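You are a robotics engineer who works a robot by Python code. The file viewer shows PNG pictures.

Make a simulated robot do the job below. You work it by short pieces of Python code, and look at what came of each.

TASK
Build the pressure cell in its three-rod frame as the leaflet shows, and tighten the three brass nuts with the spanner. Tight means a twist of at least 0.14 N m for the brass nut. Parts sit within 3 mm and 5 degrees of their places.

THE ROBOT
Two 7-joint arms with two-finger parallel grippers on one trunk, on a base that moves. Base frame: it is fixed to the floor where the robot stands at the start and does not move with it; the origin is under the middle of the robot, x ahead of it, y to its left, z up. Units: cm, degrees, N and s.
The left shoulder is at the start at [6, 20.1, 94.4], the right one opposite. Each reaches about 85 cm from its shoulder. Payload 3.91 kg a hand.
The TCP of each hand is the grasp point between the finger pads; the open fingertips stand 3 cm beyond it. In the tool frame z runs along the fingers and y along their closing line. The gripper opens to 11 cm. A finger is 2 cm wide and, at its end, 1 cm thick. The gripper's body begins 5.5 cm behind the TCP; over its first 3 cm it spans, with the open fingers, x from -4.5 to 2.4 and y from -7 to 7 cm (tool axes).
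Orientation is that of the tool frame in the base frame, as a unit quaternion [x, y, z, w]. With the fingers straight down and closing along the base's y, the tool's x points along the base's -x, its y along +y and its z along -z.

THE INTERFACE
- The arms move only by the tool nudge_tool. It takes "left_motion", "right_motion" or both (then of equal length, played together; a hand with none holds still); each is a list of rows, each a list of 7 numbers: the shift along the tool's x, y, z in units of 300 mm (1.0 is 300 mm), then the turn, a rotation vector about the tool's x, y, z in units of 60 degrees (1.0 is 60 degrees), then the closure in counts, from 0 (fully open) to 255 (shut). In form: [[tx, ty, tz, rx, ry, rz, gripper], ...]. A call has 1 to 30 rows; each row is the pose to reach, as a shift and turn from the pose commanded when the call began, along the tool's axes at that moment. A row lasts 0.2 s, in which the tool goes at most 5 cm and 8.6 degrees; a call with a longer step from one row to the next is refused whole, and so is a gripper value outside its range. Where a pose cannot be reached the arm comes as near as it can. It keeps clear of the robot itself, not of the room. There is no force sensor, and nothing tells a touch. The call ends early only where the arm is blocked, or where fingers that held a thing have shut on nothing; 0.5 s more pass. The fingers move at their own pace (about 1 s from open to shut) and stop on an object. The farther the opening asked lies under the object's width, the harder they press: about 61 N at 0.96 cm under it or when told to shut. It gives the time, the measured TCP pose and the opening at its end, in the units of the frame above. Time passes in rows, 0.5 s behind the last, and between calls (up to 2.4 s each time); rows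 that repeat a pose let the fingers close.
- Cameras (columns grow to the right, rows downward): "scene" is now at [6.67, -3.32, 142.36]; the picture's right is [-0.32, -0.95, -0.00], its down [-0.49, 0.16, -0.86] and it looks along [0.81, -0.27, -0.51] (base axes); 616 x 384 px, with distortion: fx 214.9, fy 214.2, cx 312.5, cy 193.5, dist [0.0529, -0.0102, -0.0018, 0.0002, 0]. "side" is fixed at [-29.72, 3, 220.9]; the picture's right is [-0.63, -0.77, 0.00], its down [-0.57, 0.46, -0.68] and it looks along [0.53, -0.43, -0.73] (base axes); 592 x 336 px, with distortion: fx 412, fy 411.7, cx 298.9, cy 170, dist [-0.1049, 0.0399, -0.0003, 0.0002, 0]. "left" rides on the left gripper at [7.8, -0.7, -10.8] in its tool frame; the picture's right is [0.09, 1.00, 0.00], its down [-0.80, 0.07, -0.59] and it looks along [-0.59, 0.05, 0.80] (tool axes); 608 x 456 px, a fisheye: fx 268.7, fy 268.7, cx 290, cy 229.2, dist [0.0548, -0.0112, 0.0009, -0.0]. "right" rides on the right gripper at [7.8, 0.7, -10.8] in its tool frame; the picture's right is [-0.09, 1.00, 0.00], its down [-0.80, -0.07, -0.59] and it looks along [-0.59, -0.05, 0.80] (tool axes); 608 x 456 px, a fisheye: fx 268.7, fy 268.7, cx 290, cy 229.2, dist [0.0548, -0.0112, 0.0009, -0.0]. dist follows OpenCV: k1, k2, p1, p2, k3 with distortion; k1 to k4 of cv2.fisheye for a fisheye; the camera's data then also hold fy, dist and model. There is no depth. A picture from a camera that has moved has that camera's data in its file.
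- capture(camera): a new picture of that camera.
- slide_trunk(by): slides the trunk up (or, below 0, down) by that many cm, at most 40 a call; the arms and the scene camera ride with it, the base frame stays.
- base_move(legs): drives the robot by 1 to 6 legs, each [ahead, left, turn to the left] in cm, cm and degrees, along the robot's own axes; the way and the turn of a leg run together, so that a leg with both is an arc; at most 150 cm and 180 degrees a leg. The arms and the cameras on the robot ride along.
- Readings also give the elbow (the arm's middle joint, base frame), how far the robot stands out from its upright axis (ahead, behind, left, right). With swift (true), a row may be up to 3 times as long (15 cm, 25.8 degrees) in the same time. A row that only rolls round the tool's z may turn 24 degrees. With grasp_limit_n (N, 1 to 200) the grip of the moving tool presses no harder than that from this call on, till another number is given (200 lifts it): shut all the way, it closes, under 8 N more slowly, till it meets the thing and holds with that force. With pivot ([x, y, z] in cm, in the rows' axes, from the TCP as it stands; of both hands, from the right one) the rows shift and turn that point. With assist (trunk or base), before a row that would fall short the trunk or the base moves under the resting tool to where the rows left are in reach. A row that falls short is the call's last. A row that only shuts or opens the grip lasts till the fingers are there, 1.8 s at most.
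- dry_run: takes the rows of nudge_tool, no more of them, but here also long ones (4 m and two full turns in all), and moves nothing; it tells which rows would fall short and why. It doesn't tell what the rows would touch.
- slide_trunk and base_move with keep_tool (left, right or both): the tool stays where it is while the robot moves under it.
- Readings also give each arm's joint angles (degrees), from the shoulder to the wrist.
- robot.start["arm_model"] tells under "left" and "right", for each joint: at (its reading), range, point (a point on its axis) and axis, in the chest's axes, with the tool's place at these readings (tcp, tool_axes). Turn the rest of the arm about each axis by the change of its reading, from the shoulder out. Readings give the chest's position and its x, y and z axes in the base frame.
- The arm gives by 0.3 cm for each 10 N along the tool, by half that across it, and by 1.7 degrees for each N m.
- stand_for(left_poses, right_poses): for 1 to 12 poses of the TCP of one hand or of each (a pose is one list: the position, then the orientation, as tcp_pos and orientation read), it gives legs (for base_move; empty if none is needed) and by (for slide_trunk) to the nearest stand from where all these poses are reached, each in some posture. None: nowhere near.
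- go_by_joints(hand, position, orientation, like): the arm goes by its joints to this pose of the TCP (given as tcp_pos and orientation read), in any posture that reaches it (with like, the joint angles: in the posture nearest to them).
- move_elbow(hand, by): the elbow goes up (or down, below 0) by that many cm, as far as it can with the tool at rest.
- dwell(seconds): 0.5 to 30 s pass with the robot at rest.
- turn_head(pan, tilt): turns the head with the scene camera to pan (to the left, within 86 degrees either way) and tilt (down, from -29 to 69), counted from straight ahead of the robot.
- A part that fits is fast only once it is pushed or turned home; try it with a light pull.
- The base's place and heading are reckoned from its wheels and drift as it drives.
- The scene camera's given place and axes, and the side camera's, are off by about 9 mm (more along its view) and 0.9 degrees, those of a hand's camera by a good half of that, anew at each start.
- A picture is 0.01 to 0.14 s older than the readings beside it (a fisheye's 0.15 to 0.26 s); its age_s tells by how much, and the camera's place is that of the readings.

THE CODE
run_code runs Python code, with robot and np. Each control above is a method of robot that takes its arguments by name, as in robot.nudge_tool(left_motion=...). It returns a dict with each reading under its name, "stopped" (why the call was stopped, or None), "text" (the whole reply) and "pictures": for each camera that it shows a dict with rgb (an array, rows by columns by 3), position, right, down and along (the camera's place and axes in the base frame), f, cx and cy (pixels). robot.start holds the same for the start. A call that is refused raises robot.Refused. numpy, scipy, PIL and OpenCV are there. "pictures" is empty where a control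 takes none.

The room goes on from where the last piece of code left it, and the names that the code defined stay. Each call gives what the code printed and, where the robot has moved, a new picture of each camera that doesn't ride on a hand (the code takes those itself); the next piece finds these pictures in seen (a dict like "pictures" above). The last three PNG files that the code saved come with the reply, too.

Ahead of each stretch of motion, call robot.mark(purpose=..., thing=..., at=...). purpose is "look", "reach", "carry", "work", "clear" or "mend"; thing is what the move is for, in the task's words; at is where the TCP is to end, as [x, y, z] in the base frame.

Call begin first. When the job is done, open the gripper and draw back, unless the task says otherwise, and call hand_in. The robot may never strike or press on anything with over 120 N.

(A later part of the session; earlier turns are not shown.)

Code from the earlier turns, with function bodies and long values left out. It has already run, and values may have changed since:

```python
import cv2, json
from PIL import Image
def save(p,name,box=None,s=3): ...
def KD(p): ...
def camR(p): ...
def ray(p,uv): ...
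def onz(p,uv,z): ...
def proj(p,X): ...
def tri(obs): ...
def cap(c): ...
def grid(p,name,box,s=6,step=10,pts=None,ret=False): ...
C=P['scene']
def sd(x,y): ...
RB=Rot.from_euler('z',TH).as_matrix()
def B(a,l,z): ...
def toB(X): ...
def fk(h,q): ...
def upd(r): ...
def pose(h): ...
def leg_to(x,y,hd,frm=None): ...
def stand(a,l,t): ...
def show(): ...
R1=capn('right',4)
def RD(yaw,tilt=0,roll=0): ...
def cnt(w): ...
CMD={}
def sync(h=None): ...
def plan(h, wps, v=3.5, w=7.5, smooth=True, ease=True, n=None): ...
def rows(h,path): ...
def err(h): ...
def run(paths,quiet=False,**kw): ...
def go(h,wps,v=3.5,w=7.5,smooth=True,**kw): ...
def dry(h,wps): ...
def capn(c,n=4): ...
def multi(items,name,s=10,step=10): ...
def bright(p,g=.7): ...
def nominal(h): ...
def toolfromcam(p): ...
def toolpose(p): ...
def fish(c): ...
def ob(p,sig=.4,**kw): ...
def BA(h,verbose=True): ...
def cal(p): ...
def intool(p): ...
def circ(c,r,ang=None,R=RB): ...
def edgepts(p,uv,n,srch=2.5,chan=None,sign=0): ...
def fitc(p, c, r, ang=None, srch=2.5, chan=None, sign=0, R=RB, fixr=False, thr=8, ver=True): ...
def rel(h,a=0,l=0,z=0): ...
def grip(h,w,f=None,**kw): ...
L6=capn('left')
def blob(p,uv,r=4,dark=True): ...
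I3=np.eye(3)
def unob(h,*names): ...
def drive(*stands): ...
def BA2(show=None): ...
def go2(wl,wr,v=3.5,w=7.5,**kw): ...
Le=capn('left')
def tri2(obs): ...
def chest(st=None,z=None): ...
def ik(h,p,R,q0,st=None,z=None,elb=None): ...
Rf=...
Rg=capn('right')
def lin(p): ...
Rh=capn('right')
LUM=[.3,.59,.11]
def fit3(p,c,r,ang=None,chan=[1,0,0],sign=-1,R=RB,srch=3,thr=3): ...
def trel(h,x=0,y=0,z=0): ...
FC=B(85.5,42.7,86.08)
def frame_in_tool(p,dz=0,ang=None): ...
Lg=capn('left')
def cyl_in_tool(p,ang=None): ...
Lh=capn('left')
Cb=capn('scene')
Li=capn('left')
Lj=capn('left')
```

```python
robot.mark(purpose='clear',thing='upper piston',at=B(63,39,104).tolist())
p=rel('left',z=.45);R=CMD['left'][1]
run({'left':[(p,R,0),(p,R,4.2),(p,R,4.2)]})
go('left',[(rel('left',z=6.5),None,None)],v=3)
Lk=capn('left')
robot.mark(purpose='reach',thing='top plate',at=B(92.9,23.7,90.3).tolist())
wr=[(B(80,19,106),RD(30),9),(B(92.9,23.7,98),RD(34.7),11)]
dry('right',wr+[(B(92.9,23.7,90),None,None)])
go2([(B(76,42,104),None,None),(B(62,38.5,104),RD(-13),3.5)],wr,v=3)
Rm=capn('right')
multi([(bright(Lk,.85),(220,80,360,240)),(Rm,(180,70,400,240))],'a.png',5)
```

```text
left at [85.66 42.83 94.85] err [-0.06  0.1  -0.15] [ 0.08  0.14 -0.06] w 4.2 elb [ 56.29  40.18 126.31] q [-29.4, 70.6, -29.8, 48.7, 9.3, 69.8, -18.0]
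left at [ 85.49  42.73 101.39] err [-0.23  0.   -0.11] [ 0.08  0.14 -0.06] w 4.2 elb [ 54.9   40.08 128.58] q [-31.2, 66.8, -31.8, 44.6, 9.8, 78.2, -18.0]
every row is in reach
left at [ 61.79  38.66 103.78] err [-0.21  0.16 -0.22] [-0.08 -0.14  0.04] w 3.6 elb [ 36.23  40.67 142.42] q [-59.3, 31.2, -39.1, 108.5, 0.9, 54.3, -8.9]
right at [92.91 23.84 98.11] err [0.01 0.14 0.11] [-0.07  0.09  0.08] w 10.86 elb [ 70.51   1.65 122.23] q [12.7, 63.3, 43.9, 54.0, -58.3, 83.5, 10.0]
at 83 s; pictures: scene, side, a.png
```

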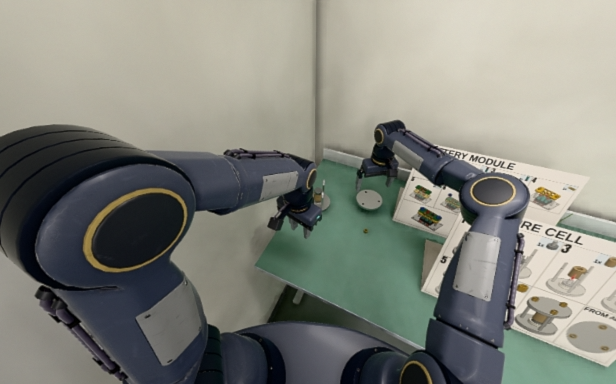

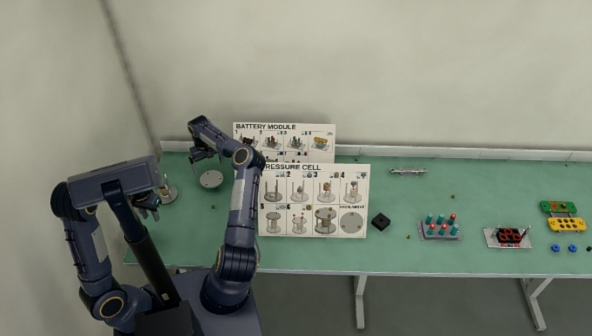

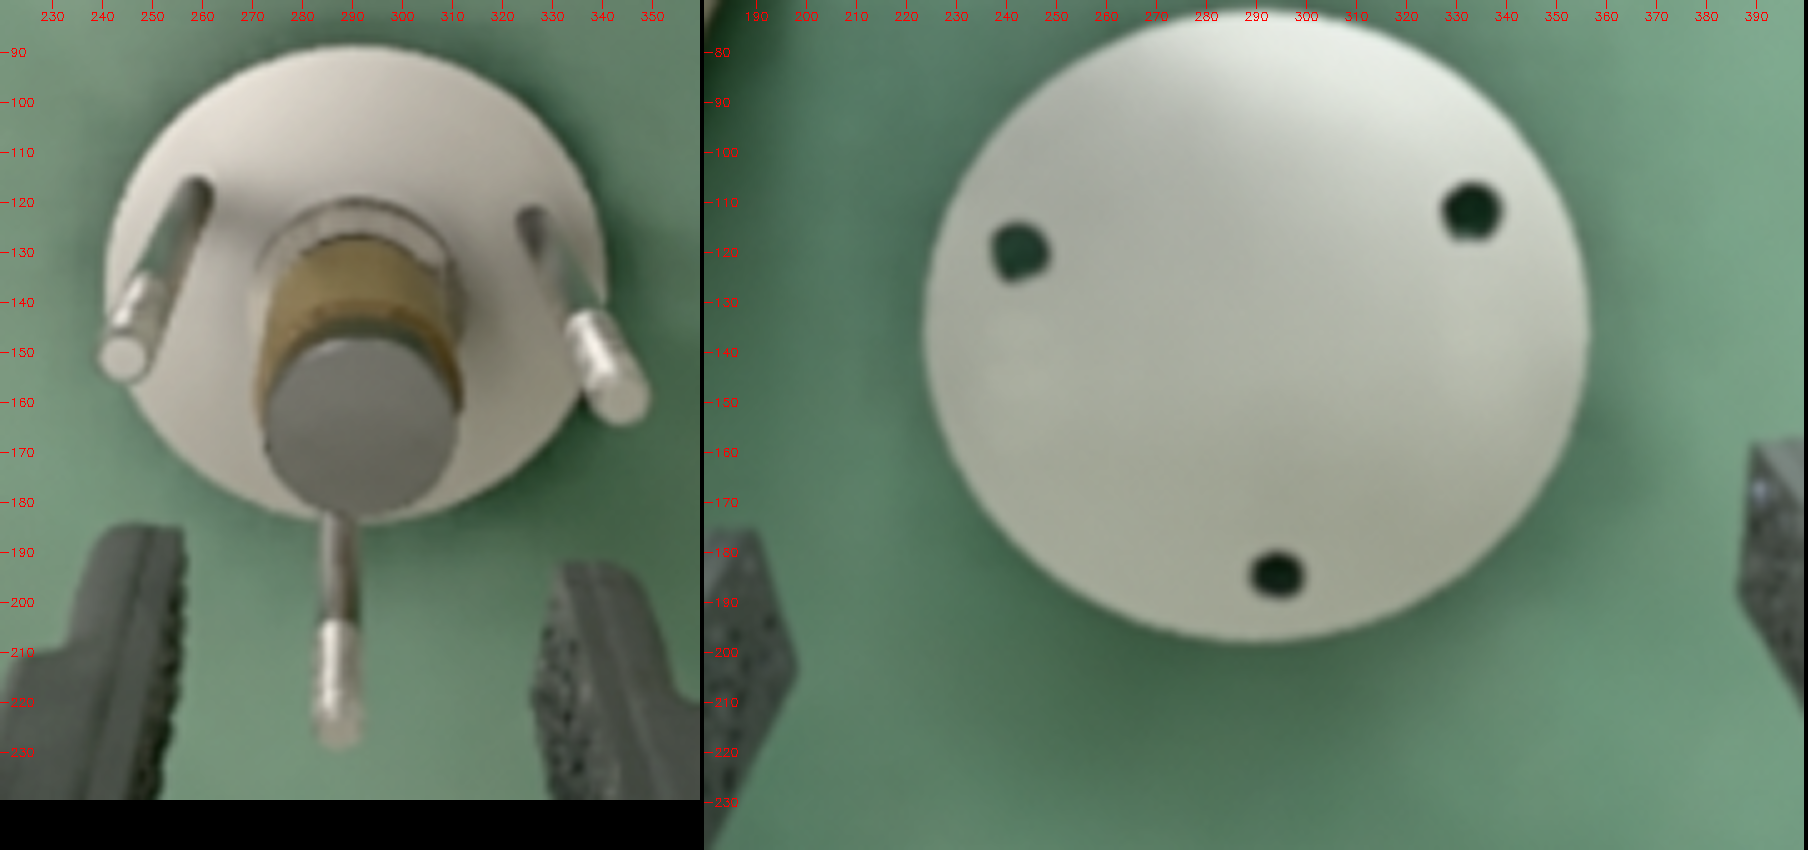

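```python
c=cal(Rm);pc=fit3(c,B(92.9,23.7,88.5),5.0,srch=6);t,R=toolpose(Rm);print(toB(pc),(pc-t)@R)
pc2,r_,_=fitc(lin(c),B(92.9,23.7,88.55),5.0,chan=[1,0,0],sign=-1,srch=6)
for uv in((242.7,119.8),(333,111.8),(294.3,184.6)):
    h_=fitc(lin(c),onz(c,uv,pc[2]),.45,chan=LUM,sign=1)[0];d=toB(h_-pc);print(np.hypot(*d[:2]),np.degrees(np.arctan2(d[1],d[0])))
d=toB(pc-t)
go('right',[(rel('right',d[0],d[1],-3),None,11),(rel('right',d[0],d[1],-5.8),None,11)],v=1.8)
Rn=capn('right');c=cal(Rn);pc=fit3(c,pc,5.0,srch=6);t,R=toolpose(Rn);print(toB(pc),(pc-t)@R)
multi([(Rn,(150,70,430,260))],'a.png',5)
```

```text
[92.74 23.71 88.82] [0.2  0.04 9.31]
  circle [92.815, 23.749, 88.55] r 5.068 n 60 med 0.1 uv [289.93 140.06]
  circle [93.009, 19.91, 88.815] r 0.467 n 60 med 0.15 uv [242.66 119.93]
3.8076911289133295 -85.9281496578523
  circle [89.286, 25.333, 88.815] r 0.471 n 60 med 0.1 uv [333.16 111.89]
3.815804735271177 154.79424664225124
  circle [95.876, 25.863, 88.815] r 0.471 n 60 med 0.11 uv [294.19 184.64]
3.806785021512444 34.49502035853725
right at [92.67 23.55 92.36] err [-0.02 -0.07  0.16] [-0.07  0.09  0.08] w 10.86 elb [ 71.59   1.24 119.5 ] q [15.1, 67.5, 42.8, 57.1, -61.2, 77.5, 11.9]
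[92.66 23.63 88.79] [-0.02  0.03  3.59]
at 84 s; pictures: scene, side, a.png
```

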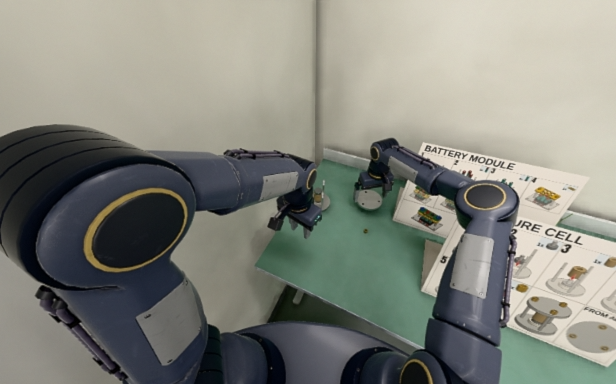

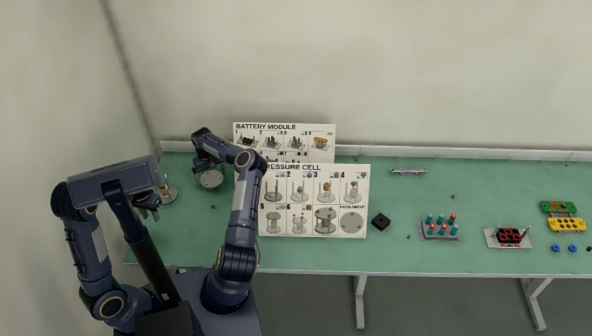

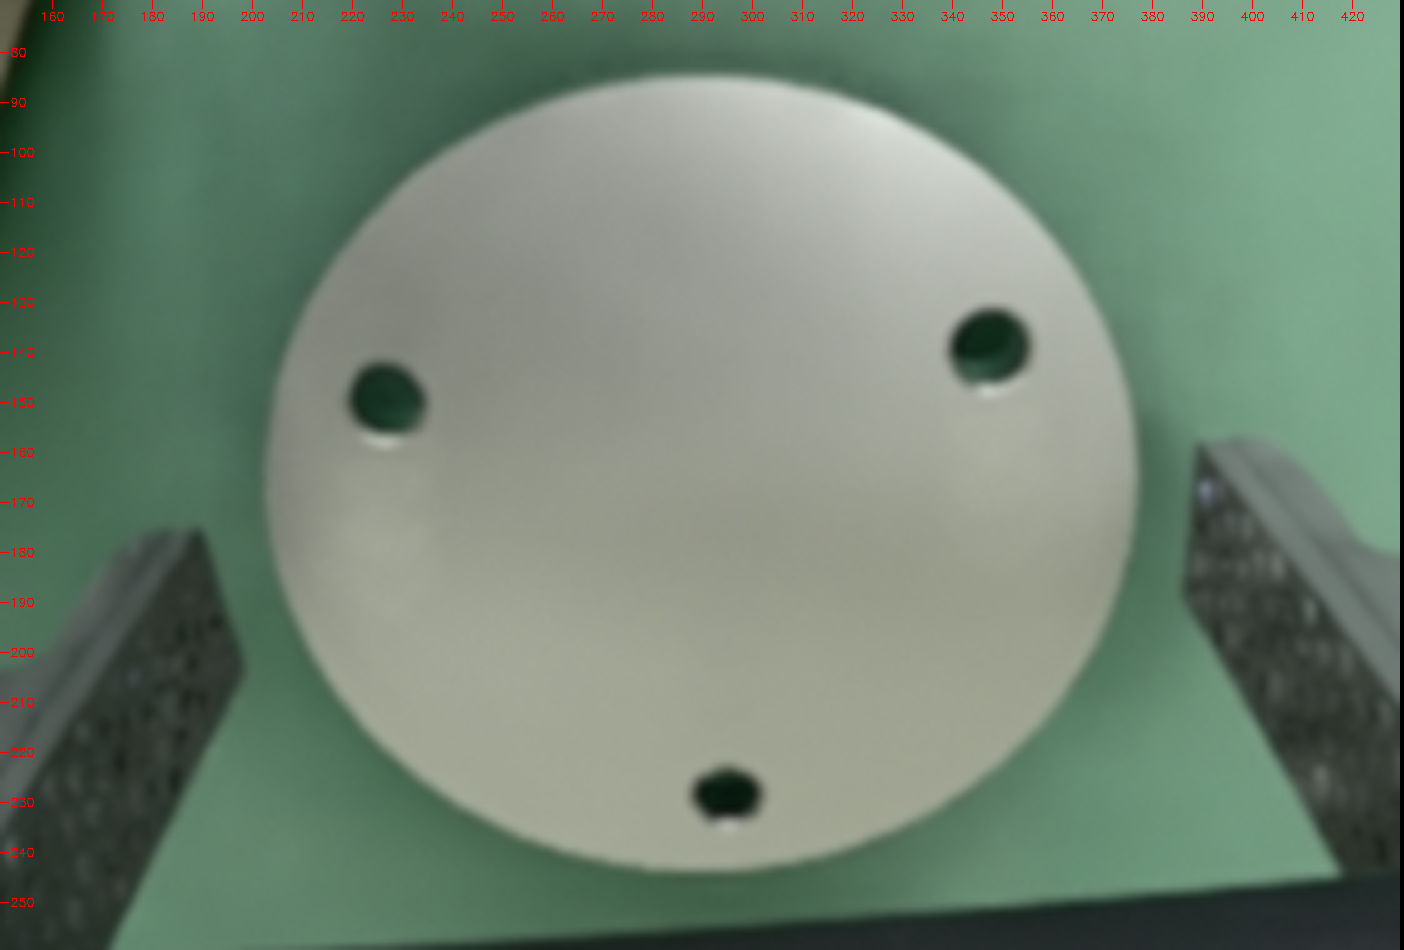

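```python
go('right',[(trel('right',0,.02,1.85),None,None)],v=.8)
grip('right',0,55)
Ro=capn('right')
robot.mark(purpose='carry',thing='top plate',at=B(85.5,42.75,95.6).tolist())
go('right',[(rel('right',z=6),None,None),(B(91,29,102),RD(20),None),(B(85.5,42.75,103),RD(-12.5),None)],v=2.5,w=6)
Rp=capn('right')
for p in (Ro,Rp): print(fit3(intool(p),[0,0,1.8],5.0,ang=list(range(-70,70,3))+list(range(105,135,3))+list(range(225,255,3)),R=I3,srch=5))
multi([(Ro,(170,60,410,270)),(Rp,(170,50,410,270))],'a.png',4)
```

```text
right at [92.68 23.76 90.43] err [-0.01  0.12  0.08] [-0.07  0.09  0.08] w 10.86 elb [ 71.84   1.7  118.76] q [15.4, 69.0, 41.8, 57.3, -61.6, 75.5, 12.1]
right at [92.69 23.71 90.44] err [0.01 0.07 0.09] [-0.05  0.25  0.08] w 9.93 elb [ 71.84   1.7  118.76] q [15.4, 69.0, 41.8, 57.1, -61.5, 75.7, 12.0]
right at [ 85.47  42.72 102.98] err [-0.03 -0.03 -0.02] [-0.28  0.17  0.21] w 9.93 elb [ 67.17  17.02 122.63] q [-14.3, 72.5, 39.0, 34.8, -53.8, 92.0, 67.5]
[-0.02  0.    1.58]
[-0.03  0.01  1.58]
at 90 s; pictures: scene, side, a.png
```

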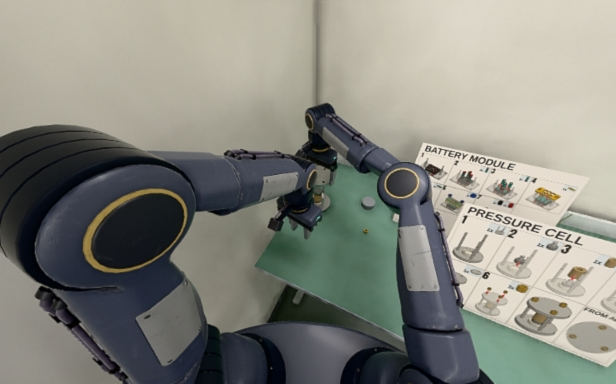

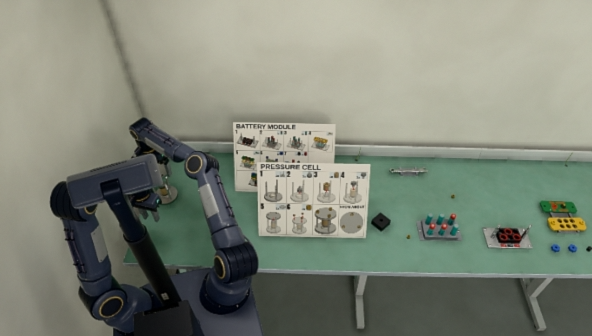

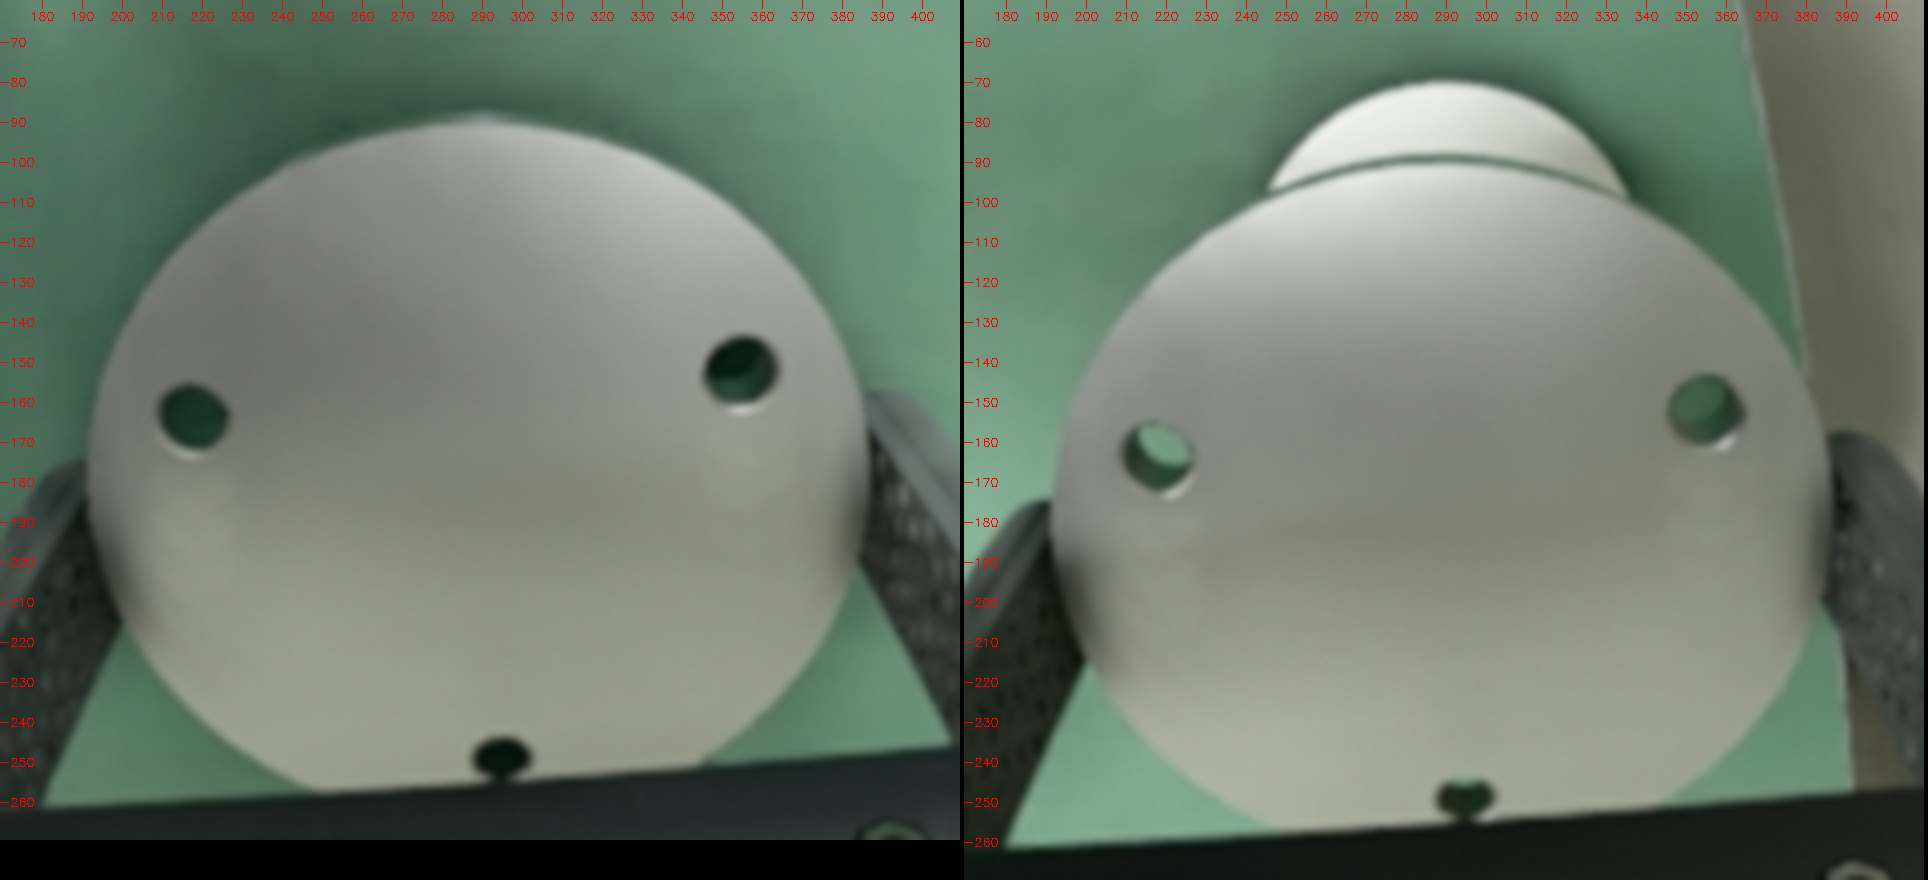

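```python
def rods(p,uvs,z):
    c=cal(p);out=[]
    for uv in uvs:
        out.append(toB(onz(c,uv,z)))
    out=np.array(out);d=out[1]-out[0];print(out.round(2).tolist(),'AB',np.linalg.norm(d).round(2),'yaw',(np.degrees(np.arctan2(d[1],d[0]))-90).round(2));return out
rods(Rh,[(205,189.7),(370,176.7)],95.5);rods(Rg,[(229.7,131.8),(333.8,122.3)],95.5);rods(Lg,[(247.7,145.2),(339.8,152.8)],95.3);rods(Lk,[(244.2,151.7),(344,159.7),(287.3,225.5)],95.3);rods(Lh,[(234,173.7),(355.3,183.3)],95.3)
it=intool(Ro);HO=[]
for uv in((217.8,163.7),(354.8,152.3),(295,249.5)):
    HO.append(fitc(lin(it),onz(it,uv,1.58),.47,chan=LUM,sign=1,R=I3)[0])
HO=np.array(HO);d=HO[1]-HO[0];print(np.linalg.norm(d),np.degrees(np.arctan2(d[0],d[1])),HO.mean(0))
t,R=toolpose(Rp);H=toB(t+HO@R.T);d=H[1]-H[0];print(H,np.degrees(np.arctan2(d[1],d[0]))-90)
fitc(lin(cal(Rp)),FC,5.0,ang=range(112,225,3),chan=[1,0,0],sign=-1,fixr=True)
for z in (2.4,2.6): print(proj(it,np.array([4.97,0,z])),proj(it,np.array([4.97,0,1.58])))
```

```text
[[82.96, 39.94, 95.5], [84.47, 46.41, 95.5]] AB 6.64 yaw -13.07
[[82.85, 39.91, 95.5], [84.35, 46.35, 95.5]] AB 6.62 yaw -13.07
[[82.95, 40.13, 95.3], [84.42, 46.57, 95.3]] AB 6.6 yaw -12.84
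[[83.04, 39.84, 95.3], [84.5, 46.37, 95.3], [89.36, 41.83, 95.3]] AB 6.69 yaw -12.62
[[82.91, 40.0, 95.3], [84.35, 46.34, 95.3]] AB 6.5 yaw -12.81
  circle [1.945, -3.246, 1.58] r 0.446 n 60 med 0.11 uv [217.82 163.84]
  circle [1.914, 3.286, 1.58] r 0.457 n 60 med 0.12 uv [354.84 152.23]
  circle [-3.777, -0.01, 1.58] r 0.444 n 55 med 0.23 uv [294.99 249.06]
6.532488147343857 -0.26572344413166643 [0.03 0.01 1.58]
[[ 82.88  40.01 101.47]
 [ 84.29  46.38 101.43]
 [ 89.15  41.96 101.43]] -12.499567749991286
  circle [85.59, 42.654, 86.08] r 5.0 n 37 med 0.09 uv [290.21 120.38]
[278.27  88.93] [277.43  91.47]
[278.46  88.36] [277.43  91.47]
at 90 s; pictures: none, as the robot has not moved
```

```python
go('right',[(B(85.62,42.7,100.5),RD(-12.9),None),(B(85.62,42.7,98.4),None,None)],v=1.5)
Rq=capn('right');t,R=toolpose(Rq)
def base_arc(p,z=86.05,ang=range(105,232,3)):
    t,R=toolpose(p);b=fitc(lin(cal(p)),np.r_[FC[:2],z],5.0,ang=ang,chan=[1,0,0],sign=-1,fixr=True,srch=4,ver=False)[0];v=(b+[0,0,9.45]-t)@R;print('base',toB(b),'tcp',toB(t),'rod-top centre in tool',v.round(3).tolist());return b
b=base_arc(Rq)
pts=np.vstack([proj(cal(Rq),circ(b+B(3.82*np.cos(a),3.82*np.sin(a),9.45),.34)) for a in np.radians([-13,107,227])])
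multi([(Rq,(170,50,410,270))],'a.png',4)
multi([(Rq,(198,143,238,183),pts),(Rq,(335,132,375,172),pts),(Rq,(275,225,315,265),pts)],'b.png',14)
```

```text
right at [85.51 42.72 98.34] err [-0.11  0.02 -0.06] [-0.33  0.39  0.2 ] w 9.93 elb [ 68.45  16.59 120.53] q [-11.4, 75.1, 40.1, 39.0, -56.3, 87.3, 70.0]
base [85.53 42.7  86.05] tcp [85.48 42.72 98.39] rod-top centre in tool [-0.07, 0.01, 2.886]
at 92 s; pictures: scene, side, a.png, b.png
```

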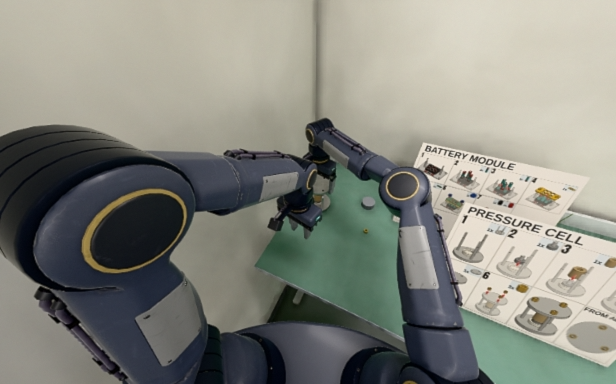

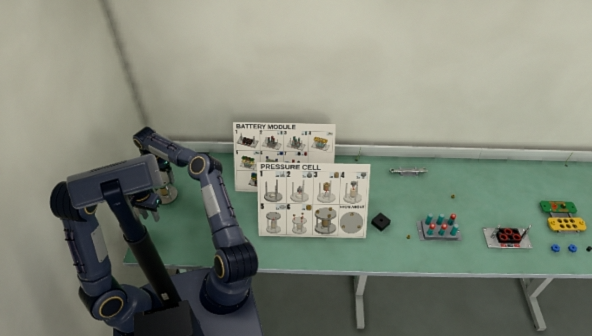

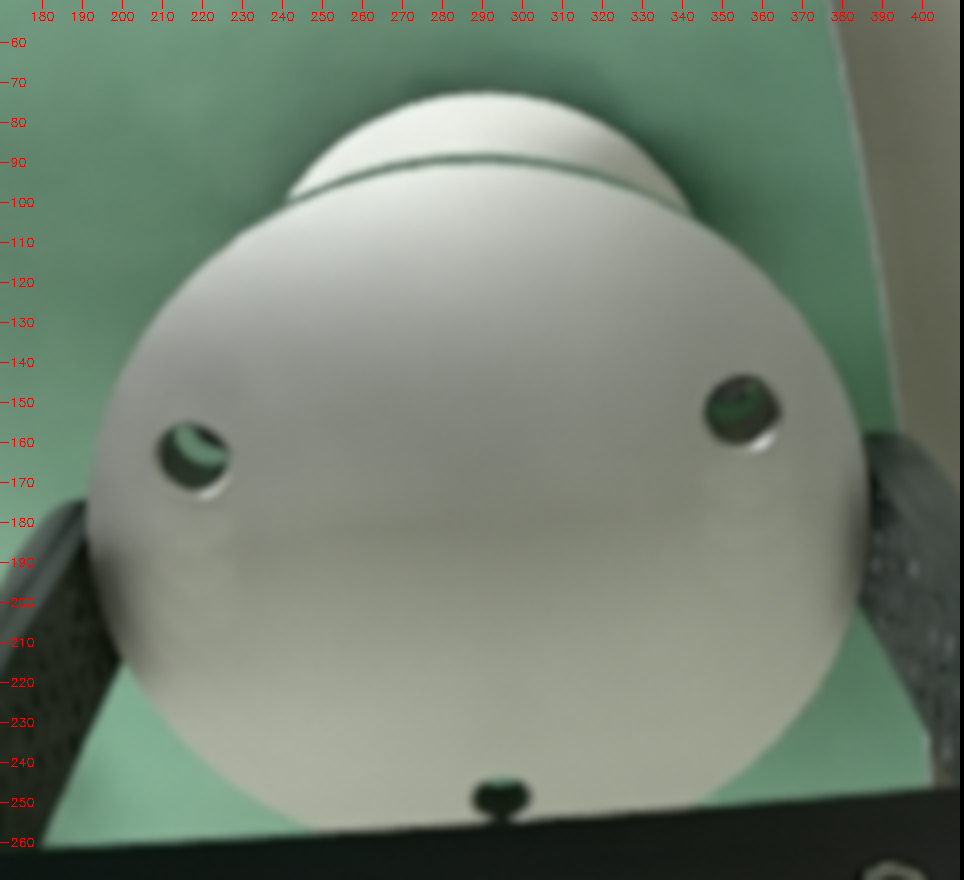

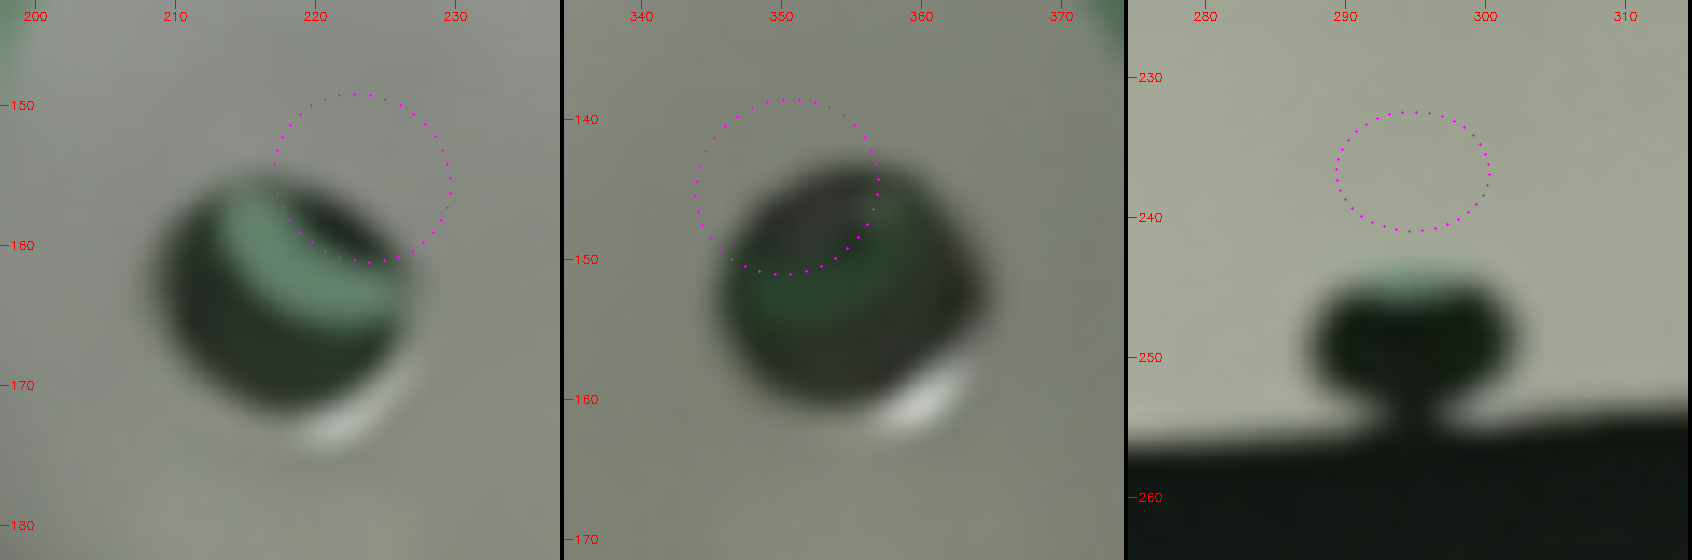

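```python
go('right',[(trel('right',-.04,0,.25),None,None),(trel('right',-.04,0,1.0),None,None)],v=.25)
Rr_=capn('right');base_arc(Rr_)
multi([(Rr_,(198,143,238,183)),(Rr_,(335,132,375,172)),(Rr_,(275,225,315,265))],'b.png',14)
print(fit3(intool(Rr_),[0,0,1.6],5.0,ang=list(range(-70,70,3))+list(range(105,135,3))+list(range(225,255,3)),R=I3,srch=5))
```

```text
right at [85.57 42.85 97.45] err [-0.09  0.16  0.05] [-0.22  0.42  0.46] w 9.93 elb [ 68.74  16.49 120.48] q [-11.1, 75.8, 39.8, 39.2, -56.3, 86.3, 69.8]
base [85.52 42.75 86.05] tcp [85.58 42.79 97.45] rod-top centre in tool [0.029, -0.044, 1.948]
[-0.03  0.01  1.58]
at 93 s; pictures: scene, side, b.png
```

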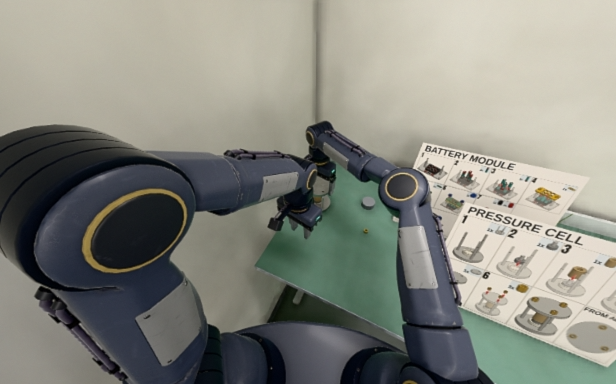

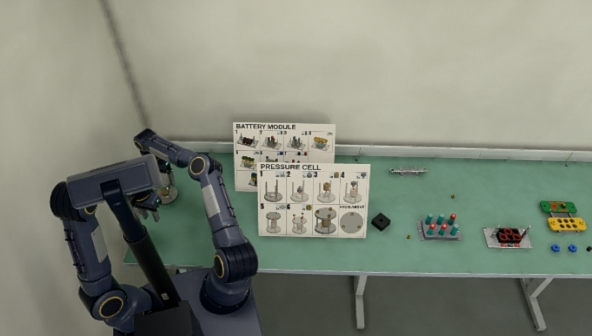

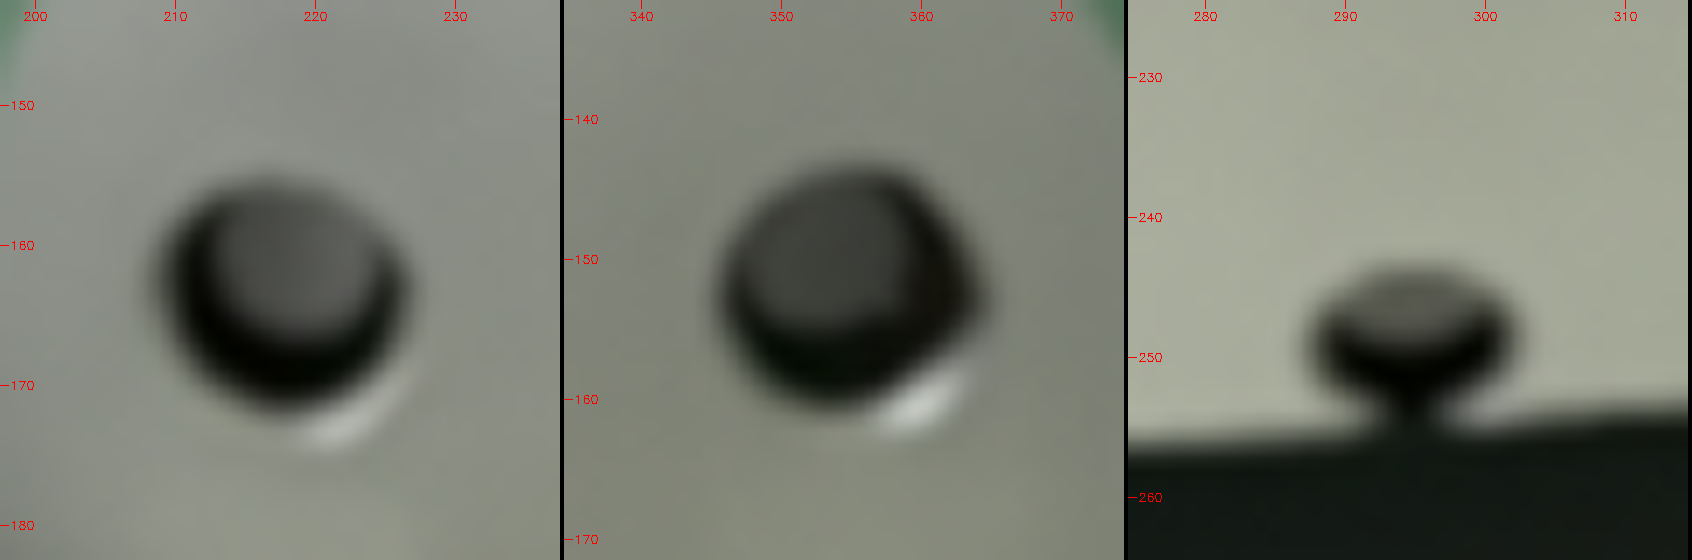

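```python
go('right',[(trel('right',0.02,-.04,.5),None,None),(trel('right',0.02,-.04,2.35),None,None)],v=.4)
Rs=capn('right');base_arc(Rs)
multi([(Rs,(170,50,410,290))],'b.png',4)
print(fit3(intool(Rs),[0,0,1.6],5.0,ang=list(range(-70,70,3))+list(range(105,135,3))+list(range(225,255,3)),R=I3,srch=5))
```

```text
right at [85.57 42.65 96.09] err [-0.06 -0.    1.04] [ 0.36 -0.03  0.1 ] w 9.93 elb [ 69.    16.1  120.26] q [-10.1, 76.2, 39.2, 41.2, -56.4, 83.5, 70.8]
base [85.56 42.72 86.05] tcp [85.55 42.67 96.11] rod-top centre in tool [0.0, 0.042, 0.607]
[-0.03  0.    1.59]
at 95 s; pictures: scene, side, b.png
```

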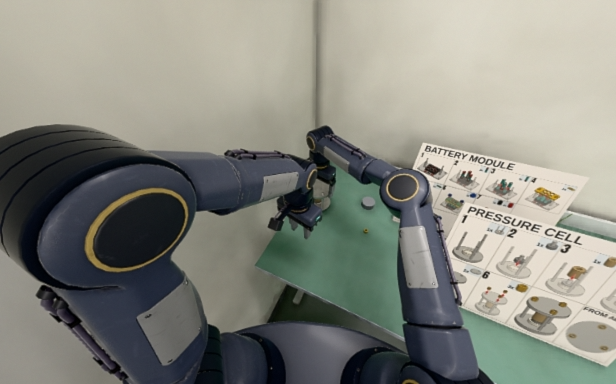

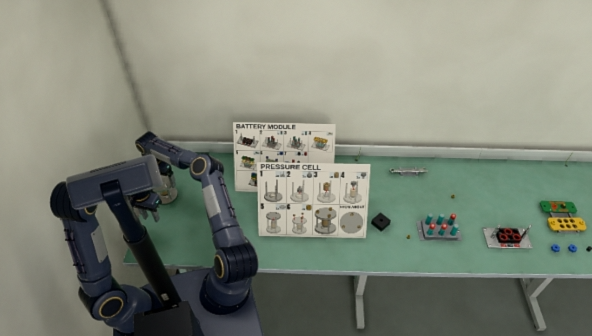

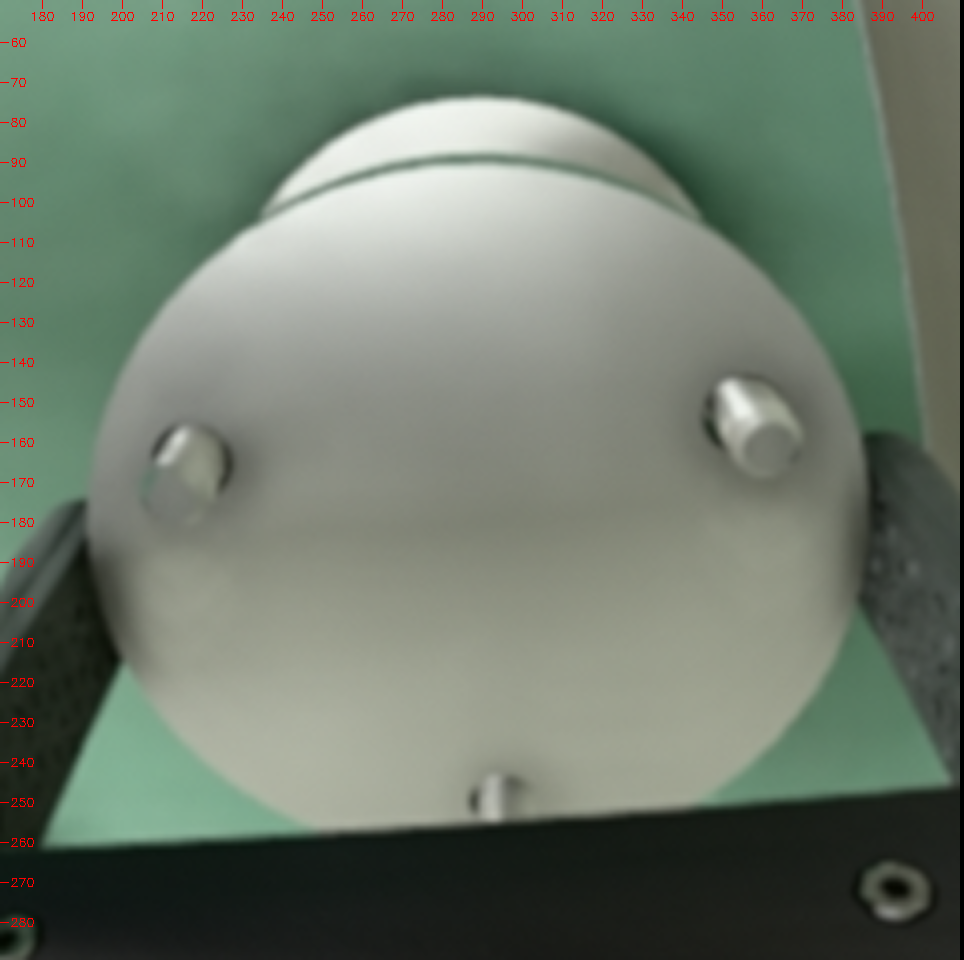

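```python
def rect(p,off=(0,0),u=(0,42),v=(0,30),ppc=30):
    o=np.array([66.4+off[0],1.7+off[1],84.85]);eu=np.array([0.002,-1,0]);ev=np.array([15,0,26.4]);ev/=np.linalg.norm(ev)
    U,V=np.meshgrid(np.arange(u[0],u[1],1/ppc),np.arange(v[1],v[0],-1/ppc));Q=(o+U[...,None]*eu+V[...,None]*ev).reshape(-1,3)@RB.T
    uv=proj(p,Q).reshape(*U.shape,2).astype(np.float32);return cv2.remap(p['rgb'],uv[...,0],uv[...,1],cv2.INTER_CUBIC)
Image.fromarray(np.vstack([rect(cal(Rf),(-.1,-1),v=(0,15),ppc=40),rect(cal(R1),v=(0,15),ppc=40)])).save('a.png')
multi([(bright(L6,.8),(95,175,200,275)),(bright(Lk,.8),(95,175,200,275))],'b.png',8)
Cb=capn('scene');multi([(Cb,(295,150,385,220)),(C,(315,180,355,210))],'c.png',12)
```

```text
at 95 s; pictures: a.png, b.png, c.png
```

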